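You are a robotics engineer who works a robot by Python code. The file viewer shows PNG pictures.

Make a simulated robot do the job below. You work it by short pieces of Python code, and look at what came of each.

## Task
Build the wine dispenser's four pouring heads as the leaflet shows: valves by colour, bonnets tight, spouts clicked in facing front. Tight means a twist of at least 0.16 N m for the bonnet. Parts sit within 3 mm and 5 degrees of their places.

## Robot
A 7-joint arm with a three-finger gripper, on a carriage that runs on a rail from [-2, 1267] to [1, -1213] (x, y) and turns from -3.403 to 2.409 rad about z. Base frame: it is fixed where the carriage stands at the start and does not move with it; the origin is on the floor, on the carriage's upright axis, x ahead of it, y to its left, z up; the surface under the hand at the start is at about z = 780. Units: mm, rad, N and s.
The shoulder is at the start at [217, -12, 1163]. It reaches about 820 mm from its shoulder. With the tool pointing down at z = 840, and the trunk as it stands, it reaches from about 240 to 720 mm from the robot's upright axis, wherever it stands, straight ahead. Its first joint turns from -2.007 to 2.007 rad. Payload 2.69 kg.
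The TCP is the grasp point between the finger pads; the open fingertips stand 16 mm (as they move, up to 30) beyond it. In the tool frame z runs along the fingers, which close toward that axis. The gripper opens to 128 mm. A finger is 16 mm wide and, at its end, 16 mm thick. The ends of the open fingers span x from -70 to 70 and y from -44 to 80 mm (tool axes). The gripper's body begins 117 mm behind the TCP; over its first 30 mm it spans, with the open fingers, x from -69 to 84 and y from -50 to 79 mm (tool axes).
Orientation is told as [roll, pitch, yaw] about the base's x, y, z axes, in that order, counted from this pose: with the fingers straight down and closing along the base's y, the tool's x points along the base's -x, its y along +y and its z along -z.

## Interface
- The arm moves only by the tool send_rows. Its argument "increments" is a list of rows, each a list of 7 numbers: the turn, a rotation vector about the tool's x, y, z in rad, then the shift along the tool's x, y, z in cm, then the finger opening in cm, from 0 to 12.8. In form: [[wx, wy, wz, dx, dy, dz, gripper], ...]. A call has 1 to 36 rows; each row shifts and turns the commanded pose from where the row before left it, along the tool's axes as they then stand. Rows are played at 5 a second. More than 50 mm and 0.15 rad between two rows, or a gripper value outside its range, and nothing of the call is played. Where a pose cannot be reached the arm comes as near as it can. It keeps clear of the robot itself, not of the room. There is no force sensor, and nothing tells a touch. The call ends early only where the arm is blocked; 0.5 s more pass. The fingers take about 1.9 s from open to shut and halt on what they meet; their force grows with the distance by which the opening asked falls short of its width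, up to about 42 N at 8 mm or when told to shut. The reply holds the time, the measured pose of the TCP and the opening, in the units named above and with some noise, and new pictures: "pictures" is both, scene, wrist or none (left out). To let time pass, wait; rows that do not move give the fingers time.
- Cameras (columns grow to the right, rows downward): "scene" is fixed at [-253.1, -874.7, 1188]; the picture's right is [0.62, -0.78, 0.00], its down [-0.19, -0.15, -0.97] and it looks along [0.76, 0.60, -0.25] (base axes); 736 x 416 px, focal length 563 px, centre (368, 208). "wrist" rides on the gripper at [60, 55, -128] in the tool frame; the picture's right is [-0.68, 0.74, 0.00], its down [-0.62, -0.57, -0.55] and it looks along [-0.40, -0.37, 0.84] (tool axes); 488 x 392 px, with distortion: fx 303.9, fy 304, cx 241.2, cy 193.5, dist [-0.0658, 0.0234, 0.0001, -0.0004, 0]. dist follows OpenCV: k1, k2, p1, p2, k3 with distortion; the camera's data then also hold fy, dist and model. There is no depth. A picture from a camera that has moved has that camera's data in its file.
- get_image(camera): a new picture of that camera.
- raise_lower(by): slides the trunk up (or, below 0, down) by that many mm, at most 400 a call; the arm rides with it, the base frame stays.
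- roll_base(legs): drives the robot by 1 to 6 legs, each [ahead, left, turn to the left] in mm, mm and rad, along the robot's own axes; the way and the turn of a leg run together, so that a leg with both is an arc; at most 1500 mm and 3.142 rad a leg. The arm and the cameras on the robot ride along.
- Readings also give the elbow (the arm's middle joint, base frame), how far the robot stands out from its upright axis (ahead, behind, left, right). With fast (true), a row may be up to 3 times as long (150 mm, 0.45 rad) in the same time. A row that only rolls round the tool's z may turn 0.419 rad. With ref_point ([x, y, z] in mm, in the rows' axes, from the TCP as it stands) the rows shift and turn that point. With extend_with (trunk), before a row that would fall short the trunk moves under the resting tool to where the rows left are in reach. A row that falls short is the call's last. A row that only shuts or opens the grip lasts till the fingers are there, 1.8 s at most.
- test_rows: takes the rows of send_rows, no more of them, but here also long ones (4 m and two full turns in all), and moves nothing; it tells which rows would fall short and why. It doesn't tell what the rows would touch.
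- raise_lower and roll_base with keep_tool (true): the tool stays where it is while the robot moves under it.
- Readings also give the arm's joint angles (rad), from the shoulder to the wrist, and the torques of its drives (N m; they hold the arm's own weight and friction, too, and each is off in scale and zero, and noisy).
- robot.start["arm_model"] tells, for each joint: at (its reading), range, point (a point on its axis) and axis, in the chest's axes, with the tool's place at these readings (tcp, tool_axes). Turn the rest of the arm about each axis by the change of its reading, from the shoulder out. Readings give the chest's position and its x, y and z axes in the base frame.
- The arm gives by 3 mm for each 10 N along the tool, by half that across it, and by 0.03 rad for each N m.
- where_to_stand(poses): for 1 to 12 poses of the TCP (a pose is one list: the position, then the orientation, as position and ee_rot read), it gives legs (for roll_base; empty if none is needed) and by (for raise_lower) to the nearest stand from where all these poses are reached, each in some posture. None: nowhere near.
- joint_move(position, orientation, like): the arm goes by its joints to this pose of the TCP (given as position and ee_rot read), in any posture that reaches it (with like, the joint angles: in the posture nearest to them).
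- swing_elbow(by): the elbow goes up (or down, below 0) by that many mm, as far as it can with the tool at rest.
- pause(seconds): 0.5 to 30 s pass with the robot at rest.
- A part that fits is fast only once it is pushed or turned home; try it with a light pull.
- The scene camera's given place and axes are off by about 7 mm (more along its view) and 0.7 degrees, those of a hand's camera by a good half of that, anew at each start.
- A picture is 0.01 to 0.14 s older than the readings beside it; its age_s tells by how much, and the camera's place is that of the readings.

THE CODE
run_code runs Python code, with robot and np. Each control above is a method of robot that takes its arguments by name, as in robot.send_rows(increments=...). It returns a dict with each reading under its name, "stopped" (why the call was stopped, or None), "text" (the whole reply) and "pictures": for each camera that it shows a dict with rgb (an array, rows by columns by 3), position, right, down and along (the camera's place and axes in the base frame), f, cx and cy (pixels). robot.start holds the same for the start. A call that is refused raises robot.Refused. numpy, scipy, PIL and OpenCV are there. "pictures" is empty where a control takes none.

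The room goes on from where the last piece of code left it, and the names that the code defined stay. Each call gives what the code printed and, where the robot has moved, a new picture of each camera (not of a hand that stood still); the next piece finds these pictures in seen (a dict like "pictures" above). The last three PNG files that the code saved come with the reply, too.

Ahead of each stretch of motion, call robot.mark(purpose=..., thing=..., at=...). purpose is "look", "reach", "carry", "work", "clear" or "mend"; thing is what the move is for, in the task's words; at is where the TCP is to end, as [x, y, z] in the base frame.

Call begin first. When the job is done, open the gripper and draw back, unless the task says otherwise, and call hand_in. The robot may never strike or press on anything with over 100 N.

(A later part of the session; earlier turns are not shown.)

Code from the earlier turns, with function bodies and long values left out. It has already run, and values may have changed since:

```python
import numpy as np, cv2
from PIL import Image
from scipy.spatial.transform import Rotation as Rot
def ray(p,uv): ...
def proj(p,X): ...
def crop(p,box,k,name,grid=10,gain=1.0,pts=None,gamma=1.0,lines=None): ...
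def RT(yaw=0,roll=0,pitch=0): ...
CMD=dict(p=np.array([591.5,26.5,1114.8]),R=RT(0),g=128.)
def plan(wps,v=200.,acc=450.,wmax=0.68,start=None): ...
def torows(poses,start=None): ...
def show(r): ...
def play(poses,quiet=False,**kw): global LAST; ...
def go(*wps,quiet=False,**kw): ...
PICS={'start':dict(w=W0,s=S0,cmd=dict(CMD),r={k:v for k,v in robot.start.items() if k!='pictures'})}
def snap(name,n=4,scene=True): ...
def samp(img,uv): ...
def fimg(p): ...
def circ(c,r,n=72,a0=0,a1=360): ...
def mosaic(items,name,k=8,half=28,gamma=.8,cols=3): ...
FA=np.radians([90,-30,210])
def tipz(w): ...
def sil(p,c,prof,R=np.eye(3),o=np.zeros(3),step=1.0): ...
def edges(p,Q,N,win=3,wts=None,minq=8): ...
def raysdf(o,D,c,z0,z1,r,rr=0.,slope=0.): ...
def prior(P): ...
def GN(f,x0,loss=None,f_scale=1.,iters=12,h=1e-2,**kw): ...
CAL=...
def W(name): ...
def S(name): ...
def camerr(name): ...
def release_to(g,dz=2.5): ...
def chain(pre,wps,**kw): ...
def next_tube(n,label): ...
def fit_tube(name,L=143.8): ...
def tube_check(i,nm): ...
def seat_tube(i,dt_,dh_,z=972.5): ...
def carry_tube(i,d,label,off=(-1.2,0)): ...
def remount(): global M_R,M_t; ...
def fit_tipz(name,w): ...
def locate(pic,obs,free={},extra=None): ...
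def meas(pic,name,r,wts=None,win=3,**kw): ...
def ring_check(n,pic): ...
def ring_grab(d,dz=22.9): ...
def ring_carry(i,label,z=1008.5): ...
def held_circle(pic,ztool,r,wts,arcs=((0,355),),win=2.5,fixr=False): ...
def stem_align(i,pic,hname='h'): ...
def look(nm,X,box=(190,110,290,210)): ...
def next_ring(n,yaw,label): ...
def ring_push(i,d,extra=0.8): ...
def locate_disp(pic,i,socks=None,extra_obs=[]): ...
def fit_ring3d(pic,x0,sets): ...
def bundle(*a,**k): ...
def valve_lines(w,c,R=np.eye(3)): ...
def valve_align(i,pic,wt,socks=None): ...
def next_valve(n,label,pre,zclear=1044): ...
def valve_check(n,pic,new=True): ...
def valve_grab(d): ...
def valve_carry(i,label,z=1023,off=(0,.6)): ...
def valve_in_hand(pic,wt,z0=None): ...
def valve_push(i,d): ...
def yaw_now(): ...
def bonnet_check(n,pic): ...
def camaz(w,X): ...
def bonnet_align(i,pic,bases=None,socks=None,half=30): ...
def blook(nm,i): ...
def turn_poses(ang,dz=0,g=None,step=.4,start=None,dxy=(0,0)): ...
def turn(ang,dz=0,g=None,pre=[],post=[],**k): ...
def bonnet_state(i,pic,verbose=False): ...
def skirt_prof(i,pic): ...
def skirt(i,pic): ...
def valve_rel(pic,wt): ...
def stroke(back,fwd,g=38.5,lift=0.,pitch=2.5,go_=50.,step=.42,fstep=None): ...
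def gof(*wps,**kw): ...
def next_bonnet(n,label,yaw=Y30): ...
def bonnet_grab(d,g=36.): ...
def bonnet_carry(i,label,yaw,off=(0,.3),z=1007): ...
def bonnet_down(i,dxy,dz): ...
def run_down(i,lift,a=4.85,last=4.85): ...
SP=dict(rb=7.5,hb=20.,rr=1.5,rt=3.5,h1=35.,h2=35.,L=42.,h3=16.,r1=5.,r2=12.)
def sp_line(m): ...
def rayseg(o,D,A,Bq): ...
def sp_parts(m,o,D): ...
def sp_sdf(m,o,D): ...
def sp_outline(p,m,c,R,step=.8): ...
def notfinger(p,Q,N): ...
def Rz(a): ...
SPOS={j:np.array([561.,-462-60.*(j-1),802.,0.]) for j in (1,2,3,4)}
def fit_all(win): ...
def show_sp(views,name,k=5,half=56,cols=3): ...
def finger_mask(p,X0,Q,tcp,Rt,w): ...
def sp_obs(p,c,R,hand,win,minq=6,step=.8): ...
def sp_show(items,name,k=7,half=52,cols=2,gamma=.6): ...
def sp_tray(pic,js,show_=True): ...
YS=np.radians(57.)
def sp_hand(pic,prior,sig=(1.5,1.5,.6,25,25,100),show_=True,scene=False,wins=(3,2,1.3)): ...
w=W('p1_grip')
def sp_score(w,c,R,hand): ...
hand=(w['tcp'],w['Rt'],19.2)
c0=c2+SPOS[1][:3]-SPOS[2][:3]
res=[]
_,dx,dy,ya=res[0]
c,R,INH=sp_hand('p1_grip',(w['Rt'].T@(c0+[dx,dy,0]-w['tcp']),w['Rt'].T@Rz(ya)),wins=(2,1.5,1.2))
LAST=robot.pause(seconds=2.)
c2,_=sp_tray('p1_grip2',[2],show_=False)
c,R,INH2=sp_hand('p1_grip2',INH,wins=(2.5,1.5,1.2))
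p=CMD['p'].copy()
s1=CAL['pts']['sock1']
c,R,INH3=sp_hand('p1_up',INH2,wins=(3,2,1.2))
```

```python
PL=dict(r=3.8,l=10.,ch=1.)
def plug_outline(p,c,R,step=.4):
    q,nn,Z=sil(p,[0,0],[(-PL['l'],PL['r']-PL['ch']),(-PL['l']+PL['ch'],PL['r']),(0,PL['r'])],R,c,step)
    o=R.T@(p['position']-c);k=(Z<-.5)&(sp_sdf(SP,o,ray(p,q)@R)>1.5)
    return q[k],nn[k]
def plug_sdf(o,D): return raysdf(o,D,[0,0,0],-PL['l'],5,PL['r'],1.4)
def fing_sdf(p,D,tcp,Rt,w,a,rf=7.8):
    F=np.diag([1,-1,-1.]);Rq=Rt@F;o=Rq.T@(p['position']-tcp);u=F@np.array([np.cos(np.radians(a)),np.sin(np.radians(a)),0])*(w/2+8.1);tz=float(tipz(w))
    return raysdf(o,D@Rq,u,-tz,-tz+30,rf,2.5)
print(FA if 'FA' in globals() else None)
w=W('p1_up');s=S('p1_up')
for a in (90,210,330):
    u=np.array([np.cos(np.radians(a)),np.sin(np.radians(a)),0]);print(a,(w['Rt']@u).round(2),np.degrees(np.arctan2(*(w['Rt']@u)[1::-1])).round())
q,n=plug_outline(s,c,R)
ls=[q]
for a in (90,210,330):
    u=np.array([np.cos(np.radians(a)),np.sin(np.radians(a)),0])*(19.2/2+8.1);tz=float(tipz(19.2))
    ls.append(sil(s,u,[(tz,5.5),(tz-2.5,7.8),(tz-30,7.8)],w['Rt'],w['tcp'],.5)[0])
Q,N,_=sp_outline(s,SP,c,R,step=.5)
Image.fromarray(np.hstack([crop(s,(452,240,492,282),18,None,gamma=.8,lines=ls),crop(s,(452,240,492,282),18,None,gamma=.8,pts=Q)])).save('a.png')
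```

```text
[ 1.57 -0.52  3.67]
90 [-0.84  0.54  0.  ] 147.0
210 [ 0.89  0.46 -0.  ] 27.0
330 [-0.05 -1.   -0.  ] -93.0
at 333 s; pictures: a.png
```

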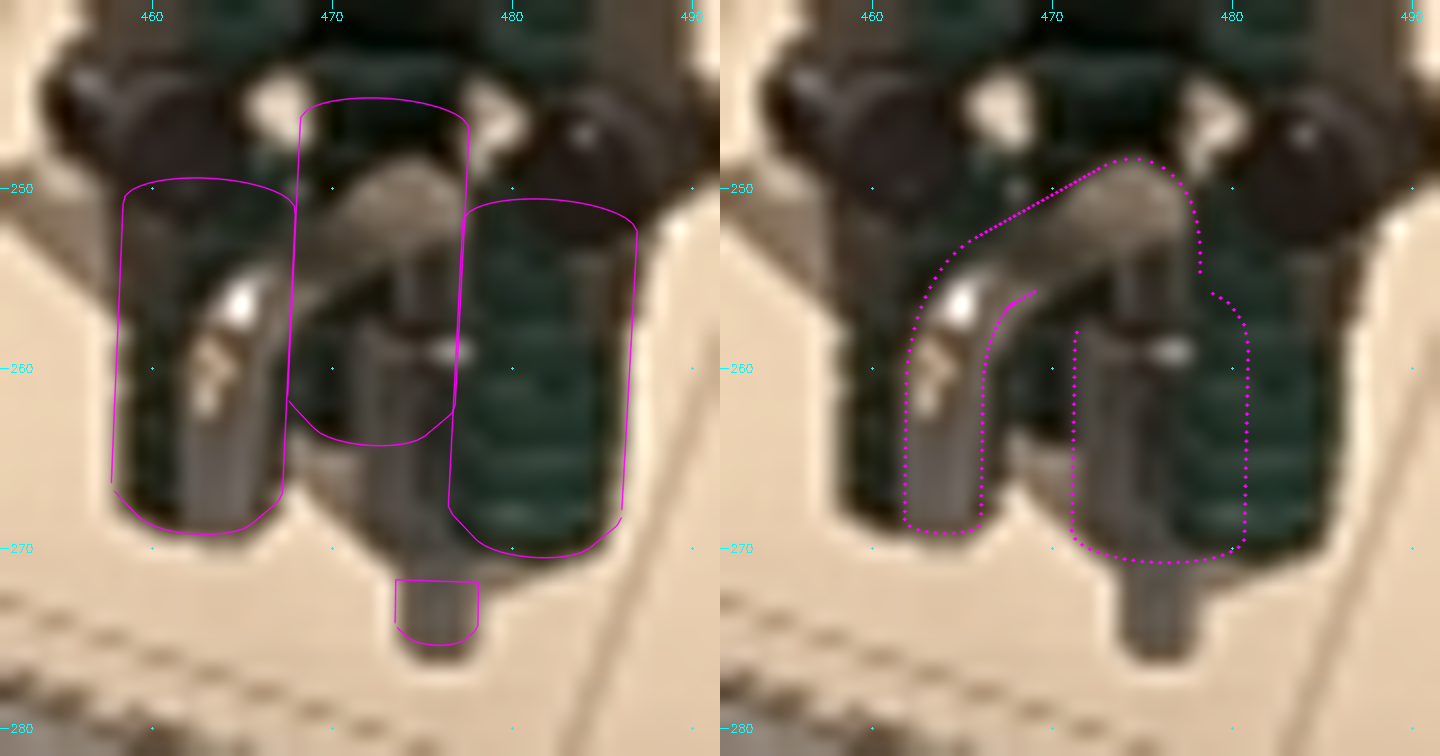

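```python
PL['l']=11.
for pic,c0 in (('p1_at',[560.5,-462.61,801.47]),('p1_near',[561.61,-462.55,800.76])):
    w=W(pic);sp_hand(pic,(w['Rt'].T@(np.array(c0)-w['tcp']),w['Rt'].T),show_=False,wins=(2,1.2))
# image motion of the spout in the hand between grip and lift
Image.fromarray(np.hstack([crop(W(n),(205,100,265,210),8,None,gamma=.55,grid=5) for n in ('p1_near','p1_grip2','p1_up')])).save('a.png')
```

```text
spout base [ 560.05 -462.58  802.2 ] rot(mrad) [5. 8. 7.] shift [-0.36 -0.03  0.73] n 199 med 0.117 rel tcp [  8.58  -5.35 -36.02]
 spout base [ 561.17 -462.46  801.19] rot(mrad) [ 7. 12.  5.] shift [-0.3   0.01  0.43] n 173 med 0.091 rel tcp [  8.24  -4.94 -33.15]
at 333 s; pictures: a.png
```

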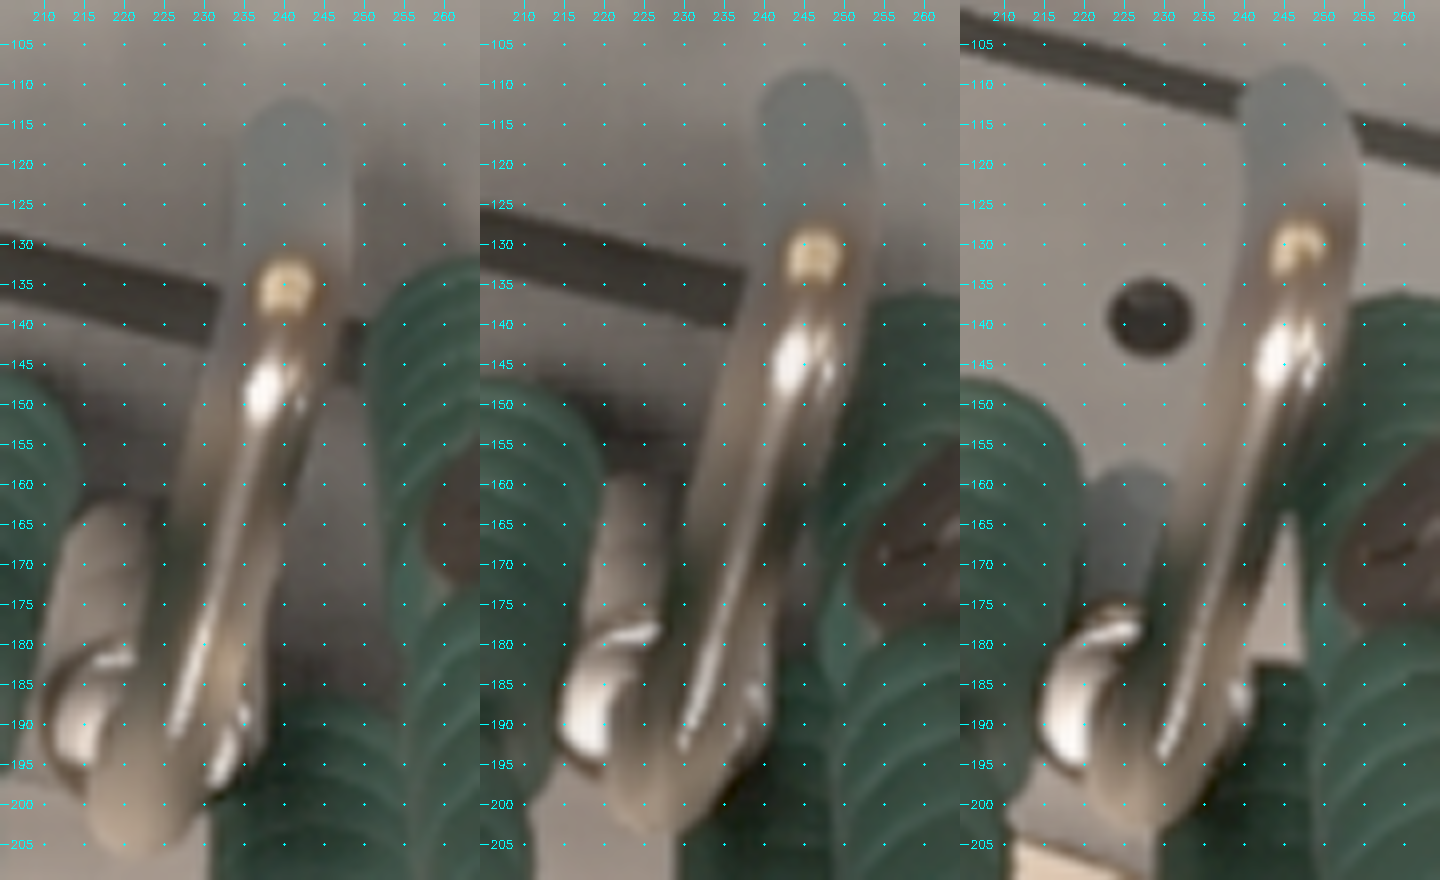

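```python
w=W('p1_up')
INH=(w['Rt'].T@np.array([6.5,-4.0,-34.3]),w['Rt'].T@Rot.from_rotvec([-.022,-.003,-.005]).as_matrix())
RP=Rot.from_rotvec([.017,.002,.005]).as_matrix()@RT(YS)
def tipoff(Rh,inh): return Rh@(inh[0]+inh[1]@[0,0,-PL['l']])
off=tipoff(RP,INH);print(off)
tg=CAL['pts']['sock1']+[0,0,3.5]-off;print(tg)
wps=[dict(p=[540,-452,965],r=40),dict(p=[445,-390,1030],r=45),dict(p=[437,-100,1034],R=RP,v=240,r=40),dict(p=[tg[0],tg[1],1030],r=14),dict(p=tg,v=50)]
ps=plan(wps);print(len(ps),robot.test_rows(increments=torows(ps))['text'])
for p,R_,g in ps: print(p.round(1))
```

```text
[  6.53  -3.54 -45.36]
[440.72 -34.17 990.27]
19 every row is in reach
[ 552.4 -457.7  891.1]
[ 547.7 -455.6  919.1]
[ 537.  -449.6  955.5]
[ 513.9 -435.   982.7]
[ 485.7 -416.6 1002.1]
[ 459.5 -394.6 1020.1]
[ 444.9 -358.1 1029.9]
[ 442.8 -311.6 1031.1]
[ 441.6 -264.9 1031.7]
[ 440.3 -218.3 1032.4]
[ 439.  -171.7 1033. ]
[ 437.7 -125.2 1033.6]
[ 438.   -85.4 1032.9]
[ 439.7  -52.6 1031.1]
[ 440.5  -37.5 1026.6]
[ 440.7  -34.2 1017.6]
[ 440.7  -34.2 1007.9]
[440.7 -34.2 998.2]
[440.7 -34.2 990.3]
at 333 s; pictures: scene, wrist
```

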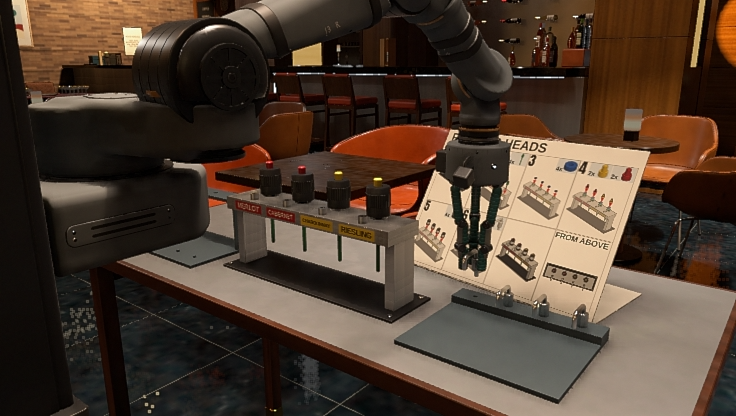

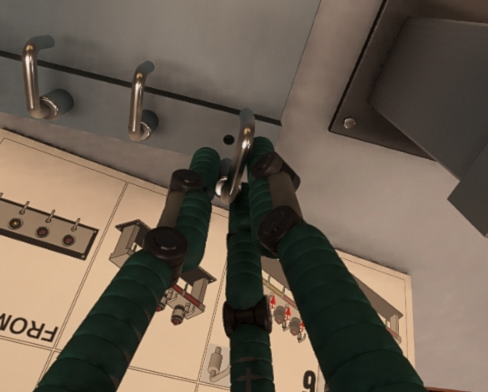

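```python
r=play(ps)
look('p1_hover',CAL['pts']['sock1']+[0,0,15],box=(170,80,310,220))
```

```text
t 336.8 pos [442.0, -33.8, 992.8] err [1.28 0.37 2.53] roterr(mrad) [-1. -3.  1.] w 19.2 stop None 
   q [0.983, -1.824, 0.766, 1.353, -0.312, 1.189, -0.492] tau [0.21, -0.96, -20.29, -4.69, 0.2, -0.08, 0.07] chestz 1181.1
p1_hover cam-implied tcp - cmd [ 0.93 -0.06  2.26] rot [-1.2 -2.9 -0.4]
at 337 s; pictures: scene, wrist, a.png
```

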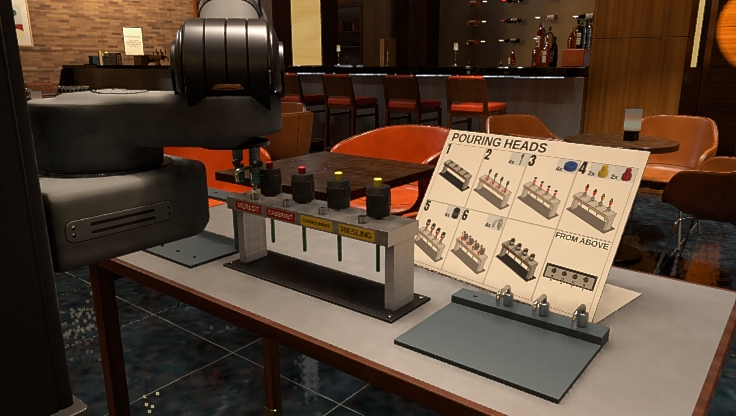

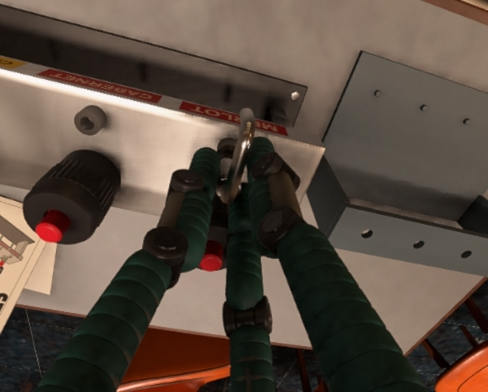

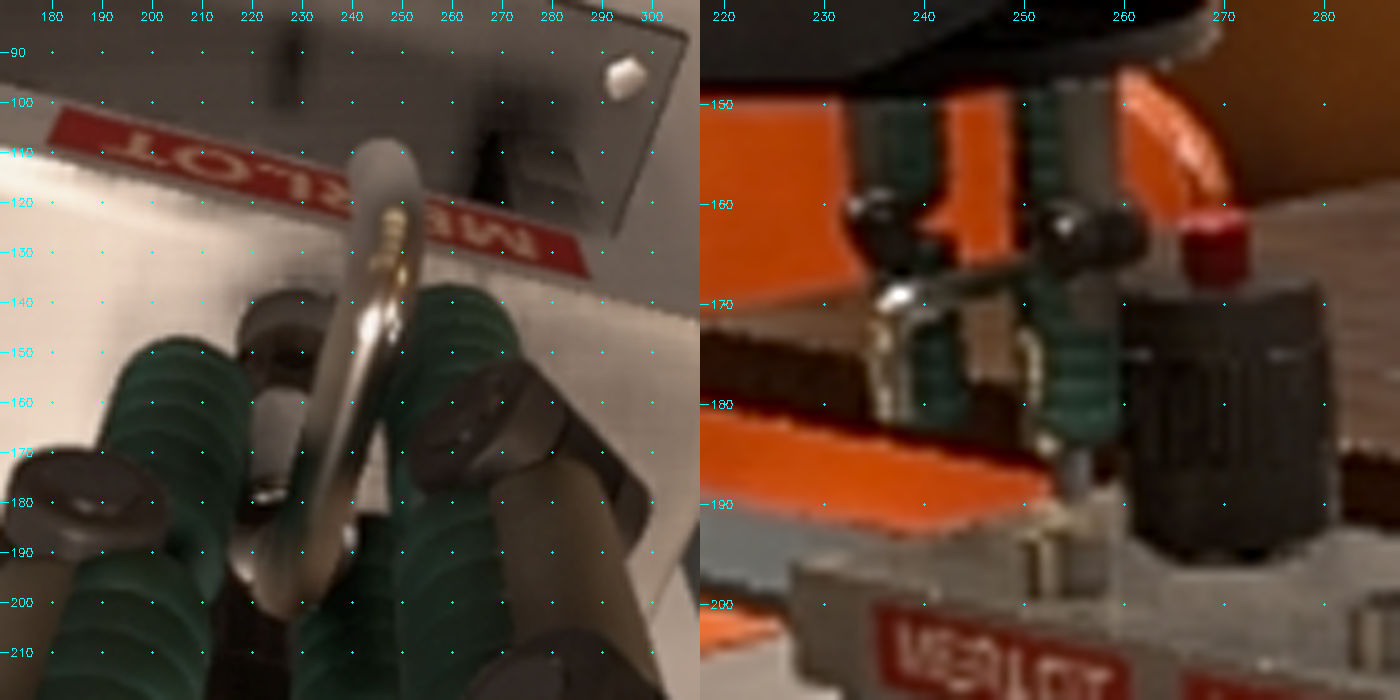

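```python
locate('p1_hover',[]);w=W('p1_hover');s=S('p1_hover')
def sock_lines(p,j):
    X=CAL['pts']['sock%d'%j];return [proj(p,circ(X,4.15)),proj(p,circ(X,8.)),proj(p,circ(X-[0,0,11.9],8.))]
it=[(w,proj(w,CAL['pts']['sock%d'%j]),l) for j in (1,2) for l in ([],sock_lines(w,j))]
mosaic(it,'a.png',k=14,half=24,gamma=.6,cols=2)
c,R,INH4=sp_hand('p1_hover',INH,sig=(1,1,.3,12,12,30),wins=(2,1.2))
print('tip',c+R@[0,0,-11],'rel socket',c+R@[0,0,-11]-CAL['pts']['sock1'])
```

```text
locate p1_hover res [] true-cmd [1.11 0.16 2.4 ] rot [-1.  -2.9  0.4]
 spout base [447.9  -37.7  958.36] rot(mrad) [-14.   5.  -3.] shift [-0.4  -0.11  0.03] n 143 med 0.088 rel tcp [  6.07  -3.68 -34.3 ]
tip [447.84 -37.85 947.37] rel socket [ 0.6  -0.14  5.95]
at 337 s; pictures: a.png, b.png
```

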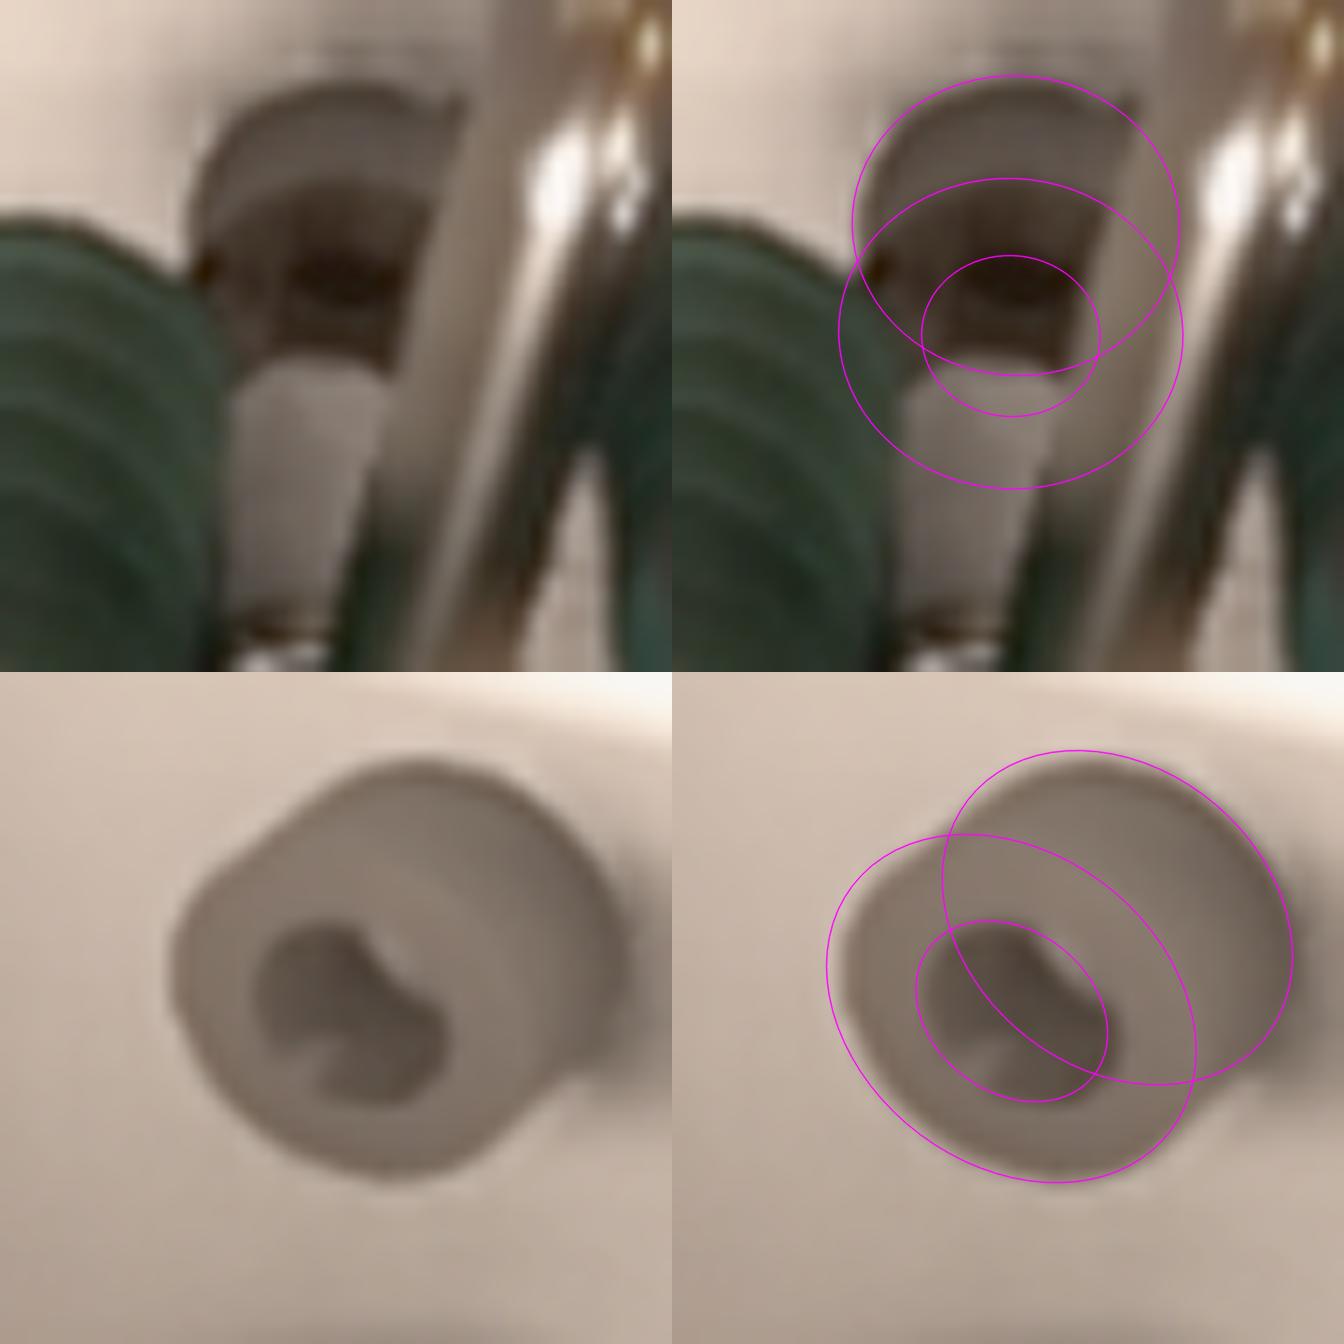

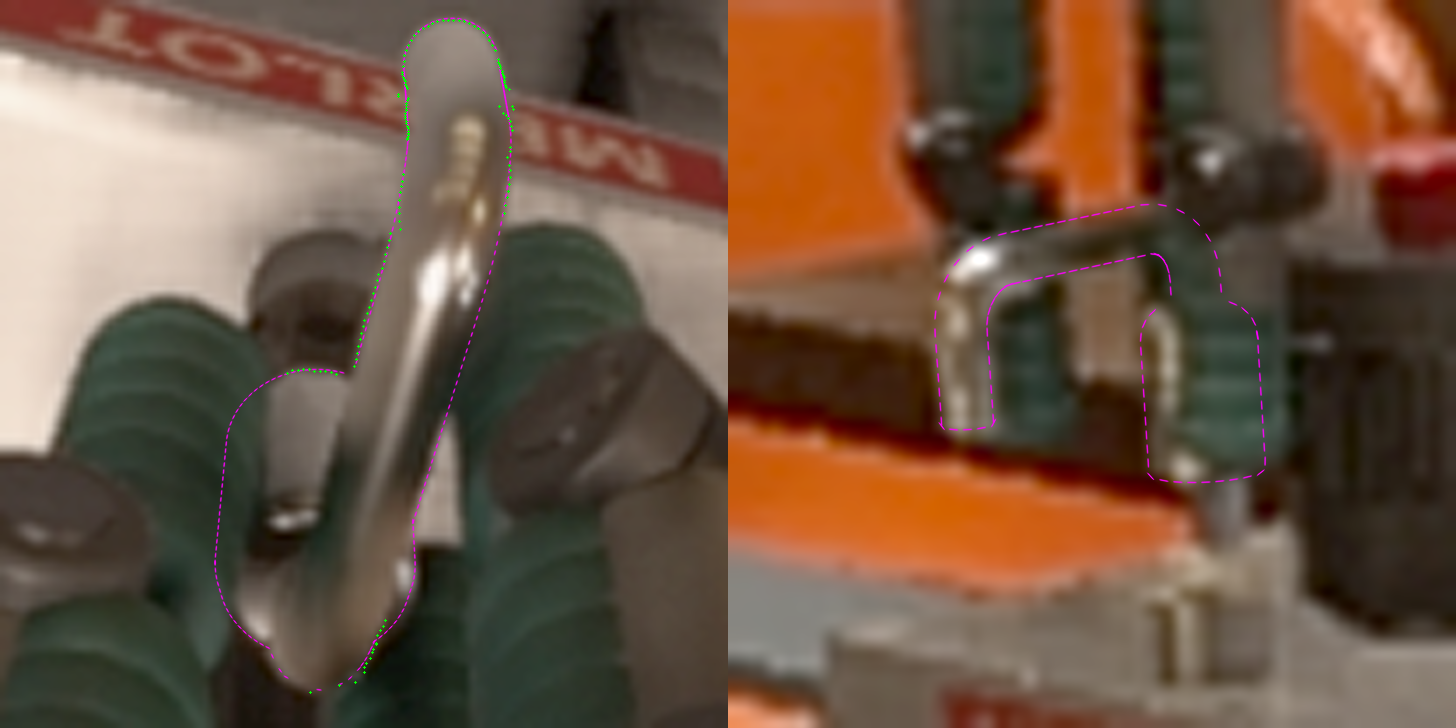

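```python
import io,contextlib
def sock_fit(pic,j,spout=None):
    w=W(pic);X=CAL['pts']['sock%d'%j].copy();hand=(w['tcp'],w['Rt'],PICS[pic]['r']['gripper_width']);x=X[:2].copy()
    for win in (2.2,1.3):
        c=np.r_[x,X[2]];Q,N,Z=sil(w,c,[(X[2],7.9),(X[2]-11.9,7.9)],step=.6)
        k=finger_mask(w,c,Q,*hand)&(Q[:,0]>3)&(Q[:,0]<484)&(Q[:,1]>3)&(Q[:,1]<388)
        if spout is not None: k&=sp_sdf(SP,spout[1].T@(w['position']-spout[0]),ray(w,Q)@spout[1])>1.2
        Q,N=Q[k],N[k]
        if len(Q)<15: return None
        E,ok=edges(w,Q,N,win,[-1,-1,-1],25);E=E[ok]
        if len(E)<15: return None
        D=ray(w,E);ob=GN(lambda y:np.r_[raysdf(w['position'],D,y,X[2]-11.9,X[2],7.9,.3),(y-X[:2])*.1],x,loss='s',f_scale=.12,iters=5,h=.02);x=ob.x
    c=np.r_[x,X[2]];print(' sock',j,'shift',(c-X)[:2],'n',len(E),'med %.3f'%np.median(np.abs(ob.fun)))
    return dict(c=c,uv=proj(w,c),n=len(E),item=(w,proj(w,c),[np.array([e,e+.1]) for e in E]+[sil(w,c,[(X[2],7.9),(X[2]-11.9,7.9)],step=.6)[0]]))
def hover_meas(pic,j,inh,others,show_=True):
    CAL['noise'].pop(pic,None)
    with contextlib.redirect_stdout(io.StringIO()):
        locate(pic,[]);c,R,_=sp_hand(pic,inh,sig=(1,1,.3,12,12,30),wins=(2,1.2),show_=False)
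    fs={k:sock_fit(pic,k,(c,R)) for k in [j]+others}
    locate(pic,[('sock%d'%k,f['uv'],.25 if f['n']>60 else .35) for k,f in fs.items() if f])
    c,R,ih=sp_hand(pic,inh,sig=(1,1,.3,12,12,30),wins=(2,1.2),show_=False)
    w=W(pic);tip=c+R@[0,0,-PL['l']];X=CAL['pts']['sock%d'%j]
    tip2=w['tcp']+tipoff(w['Rt'],inh)
    print(' tip-socket: fit',tip-X,' by prior in-hand pose',tip2-X)
    if show_:
        s=S(pic);uv=proj(s,X+[0,0,6]);x0,y0=int(uv[0])-12,int(uv[1])-14
        ls=[plug_outline(s,c,R)[0],sil(s,X,[(X[2],7.9),(X[2]-11.9,7.9)],step=.5)[0]]
        a=np.hstack([crop(s,(x0,y0,x0+25,y0+28),20,None,grid=5,gamma=.7,lines=l) for l in (None,ls)])
        mosaic([f['item'] for f in fs.values() if f][:2],'b.png',k=10,half=25,gamma=.6,cols=2)
        Image.fromarray(np.vstack([a,np.array(Image.open('b.png'))])).save('b.png')
    return tip-X,tip2-X,ih
d,d2,_=hover_meas('p1_hover',1,INH,[2])
```

```text
sock 1 shift [-0.11  0.13] n 43 med 0.058
 sock 2 shift [0.04 0.53] n 154 med 0.053
 locate p1_hover res [ 0.5  0.5 -0.6 -0.4] true-cmd [ 0.97 -0.15  2.71] rot [-1.2 -2.9  0.2]
 spout base [447.76 -38.   958.68] rot(mrad) [-14.   5.  -3.] shift [-0.4  -0.11  0.03] n 143 med 0.088 rel tcp [  6.07  -3.68 -34.3 ]
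 tip-socket: fit [ 0.46 -0.45  6.27]  by prior in-hand pose [ 1.1  -0.2   6.23]
at 337 s; pictures: b.png
```

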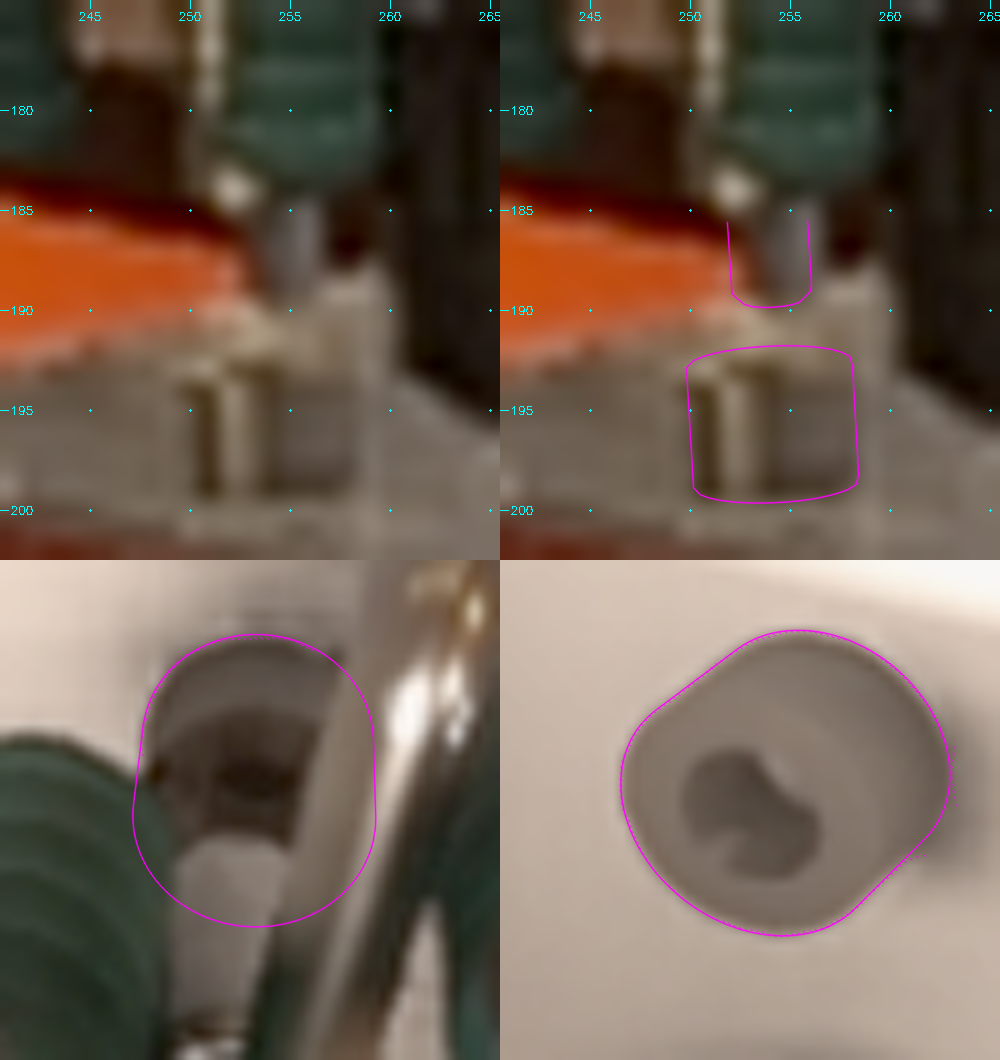

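```python
p=CMD['p'].copy()
r=play([(p+[-.6,.3,-2.],CMD['R'],15.),(p+[-.8,.4,-4.5],CMD['R'],15.)])
snap('p1_low');d,d2,_=hover_meas('p1_low',1,INH,[2])
```

```text
t 337.5 pos [439.5, -32.7, 987.5] err [-0.42  1.07  1.73] roterr(mrad) [-1. -1.  1.] w 19.2 stop None 
   q [0.988, -1.833, 0.775, 1.358, -0.305, 1.171, -0.485] tau [0.31, -0.93, -20.2, -4.62, 0.2, -0.06, 0.04] chestz 1181.1
 sock 1 shift [-0.26  0.41] n 34 med 0.034
 sock 2 shift [-0.08  0.49] n 159 med 0.084
 locate p1_low res [-0.2  0.5 -0.1 -0.3] true-cmd [0.02 0.14 2.05] rot [-0.4 -0.7  0.6]
 spout base [445.9  -37.19 953.51] rot(mrad) [-12.   9.  -1.] shift [-0.43 -0.03  0.04] n 154 med 0.097 rel tcp [  5.96  -3.56 -34.31]
 tip-socket: fit [-1.44  0.39  1.1 ]  by prior in-hand pose [-0.74  0.53  1.06]
at 338 s; pictures: scene, wrist, b.png
```

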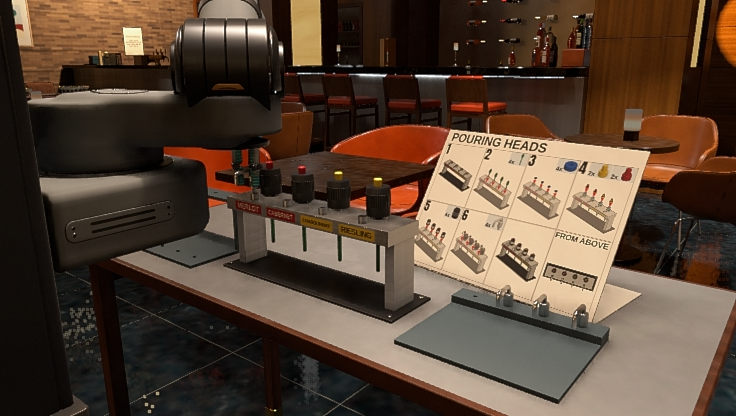

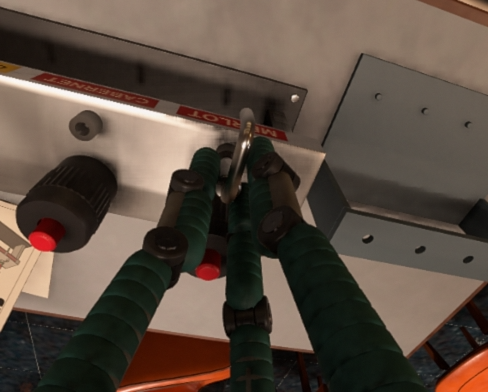

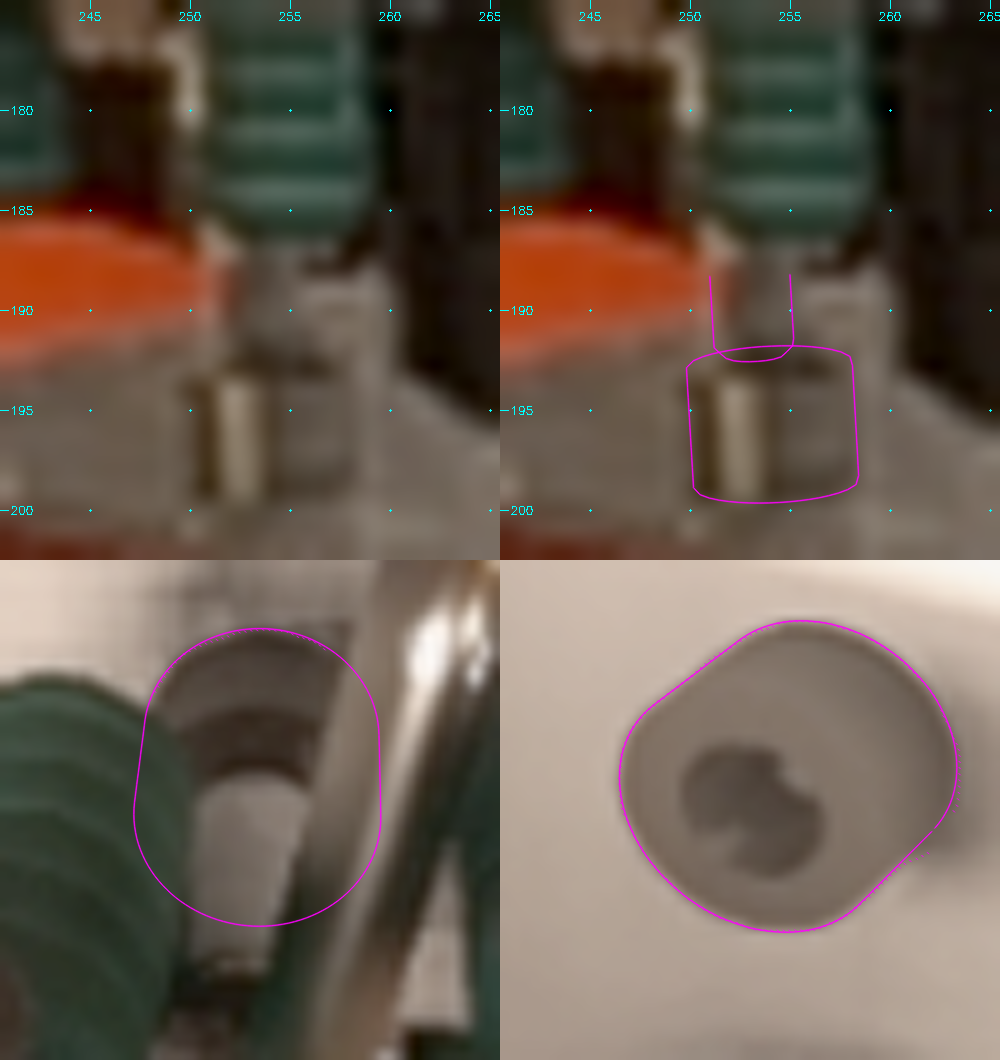

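```python
p=CMD['p'].copy()
r=play([(p+[.7,-.35,-.4],CMD['R'],15.),(p+[.75,-.4,-3.],CMD['R'],15.),(p+[.75,-.4,-6.5],CMD['R'],15.)])
snap('p1_in');d,d2,_=hover_meas('p1_in',1,INH,[2])
```

```text
t 338.4 pos [438.5, -34.6, 980.8] err [-2.17 -0.43  1.53] roterr(mrad) [-0. -2.  1.] w 19.2 stop None 
   q [0.993, -1.838, 0.787, 1.363, -0.298, 1.148, -0.478] tau [0.15, -0.68, -20.45, -4.74, 0.19, -0.08, 0.05] chestz 1181.1
 sock 2 shift [-1.12 -0.61] n 157 med 0.066
 locate p1_in res [0.3 0.5] true-cmd [-0.4  -0.04  1.25] rot [-1.3 -1.6  0.9]
 spout base [446.7  -37.52 946.26] rot(mrad) [-8. -9.  3.] shift [-0.18  0.19  0.08] n 147 med 0.082 rel tcp [  6.43  -3.3  -34.26]
 tip-socket: fit [-0.45  0.1  -6.15]  by prior in-hand pose [-0.37 -0.09 -6.23]
at 338 s; pictures: scene, wrist, b.png
```

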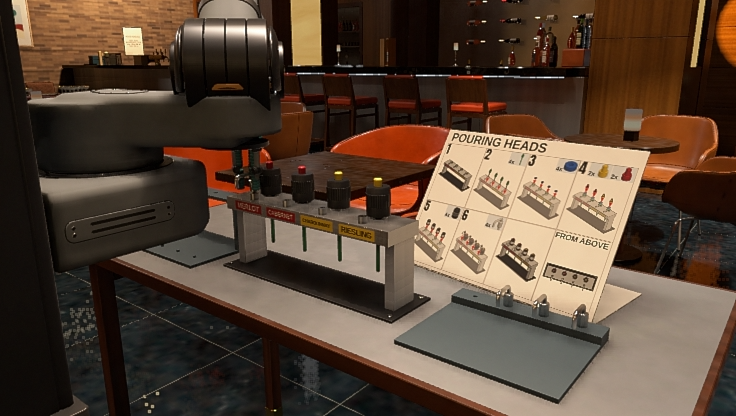

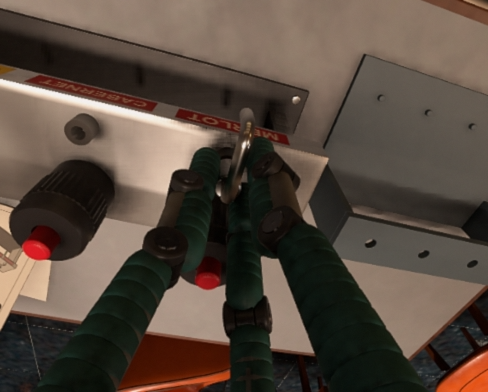

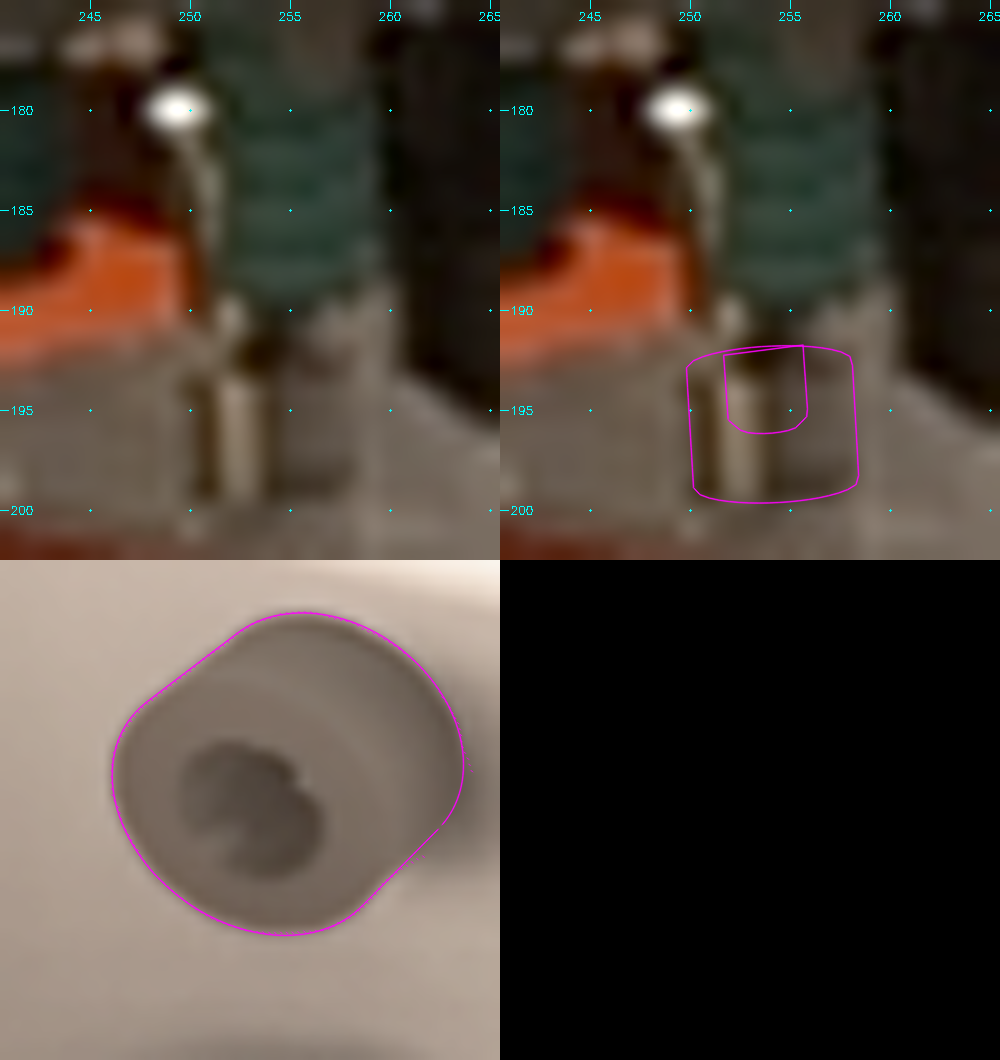

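```python
p=CMD['p'].copy()
robot.mark(purpose='work',thing='press the first spout home until it clicks',at=[float(p[0]),float(p[1]),975.7])
r=play([(p+[.1,0,-dz],CMD['R'],15.) for dz in (3.5,6.5,9.,10.8)])
snap('p1_press');d,d2,ih=hover_meas('p1_press',1,INH,[2]);print('base gap',d[2]+11)
```

```text
t 339.4 pos [440.1, -34.6, 976.9] err [-0.67 -0.43  8.43] roterr(mrad) [-1. -4. -1.] w 19.2 stop None 
   q [0.993, -1.836, 0.801, 1.361, -0.295, 1.133, -0.473] tau [-0.39, -0.38, -13.15, -3.11, -0.11, -0.45, 0.13] chestz 1181.7
 sock 2 shift [ 0.57 -0.57] n 166 med 0.175
 locate p1_press res [ 0.3 -0.3] true-cmd [-0.85  0.64  8.23] rot [-0.1 -3.4 -1. ]
 spout base [446.41 -36.98 942.39] rot(mrad) [ 8. 28. -4.] shift [ 0.29 -0.14  0.02] n 140 med 0.060 rel tcp [  6.49  -3.44 -34.31]
 tip-socket: fit [ -1.15   0.82 -10.02]  by prior in-hand pose [ -0.65   0.62 -10.05]
base gap 0.9836389120741842
at 339 s; pictures: scene, wrist, b.png
```

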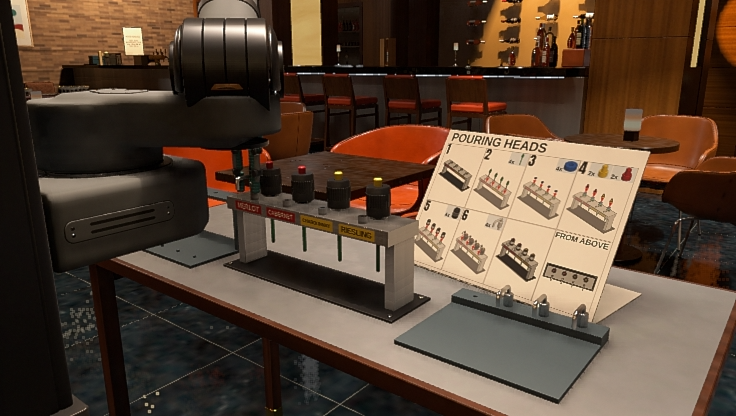

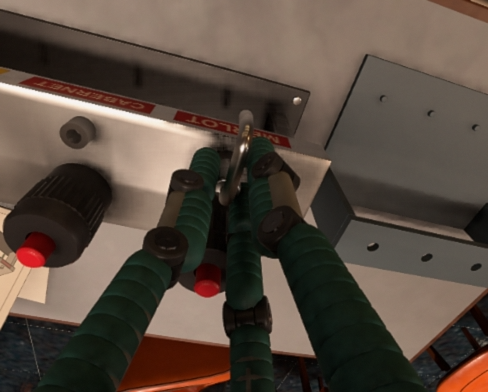

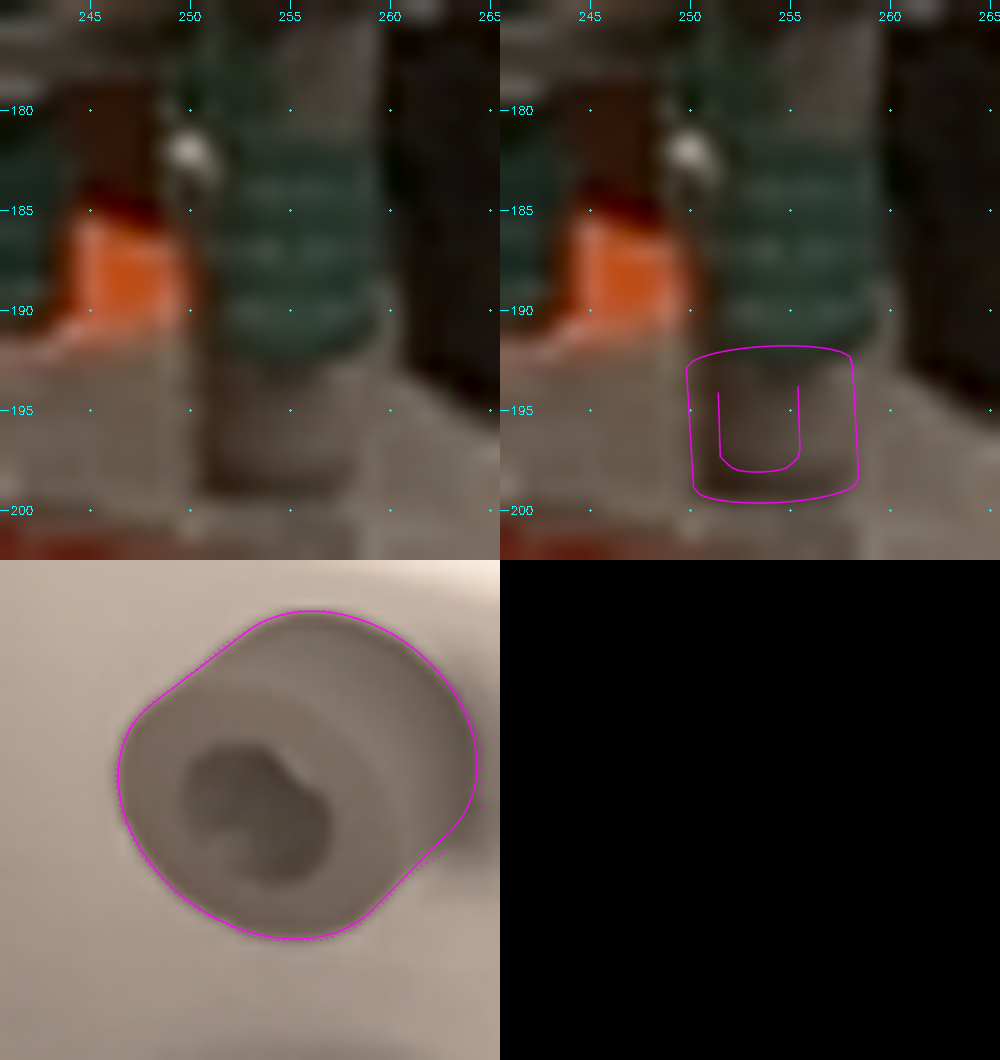

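```python
p=CMD['p'].copy();print(p)
robot.mark(purpose='work',thing='check the first spout with a light pull',at=[float(p[0]),float(p[1]),976.5])
r=play([(np.r_[p[:2],z],CMD['R'],15.) for z in (973.,976.5,978.3)])
snap('p1_pull');d,d2,ih=hover_meas('p1_pull',1,INH,[2]);print('base gap',d[2]+11)
Image.fromarray(np.hstack([crop(S(n),(228,152,268,204),9,None,gamma=.7,grid=10) for n in ('p1_in','p1_press','p1_pull')])).save('a.png')
Image.fromarray(np.hstack([crop(W(n),(205,100,265,210),8,None,gamma=.55,grid=5) for n in ('p1_in','p1_press','p1_pull')])).save('c.png')
```

```text
[440.77 -34.17 968.47]
t 340.5 pos [439.8, -33.0, 980.2] err [-0.97  1.17  1.9 ] roterr(mrad) [-0. -2.  1.] w 19.2 stop None 
   q [0.99, -1.833, 0.785, 1.367, -0.298, 1.147, -0.478] tau [-0.66, 0.08, -19.7, -5.03, 0.01, 0.09, 0.04] chestz 1181.2
 sock 1 shift [-1.19  0.44] n 20 med 0.032
 sock 2 shift [-0.86  0.8 ] n 159 med 0.070
 locate p1_pull res [-0.1  1.2 -0.3 -0.3] true-cmd [0.17 0.04 2.2 ] rot [-0.1 -1.3  0.5]
 spout base [447.35 -37.46 946.19] rot(mrad) [10. 30. -1.] shift [ 0.27 -0.07  0.04] n 143 med 0.070 rel tcp [  6.41  -3.32 -34.31]
 tip-socket: fit [-0.23  0.37 -6.22]  by prior in-hand pose [ 0.28  0.03 -6.27]
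base gap 4.784166974754157
at 341 s; pictures: scene, wrist, b.png, a.png, c.png
```

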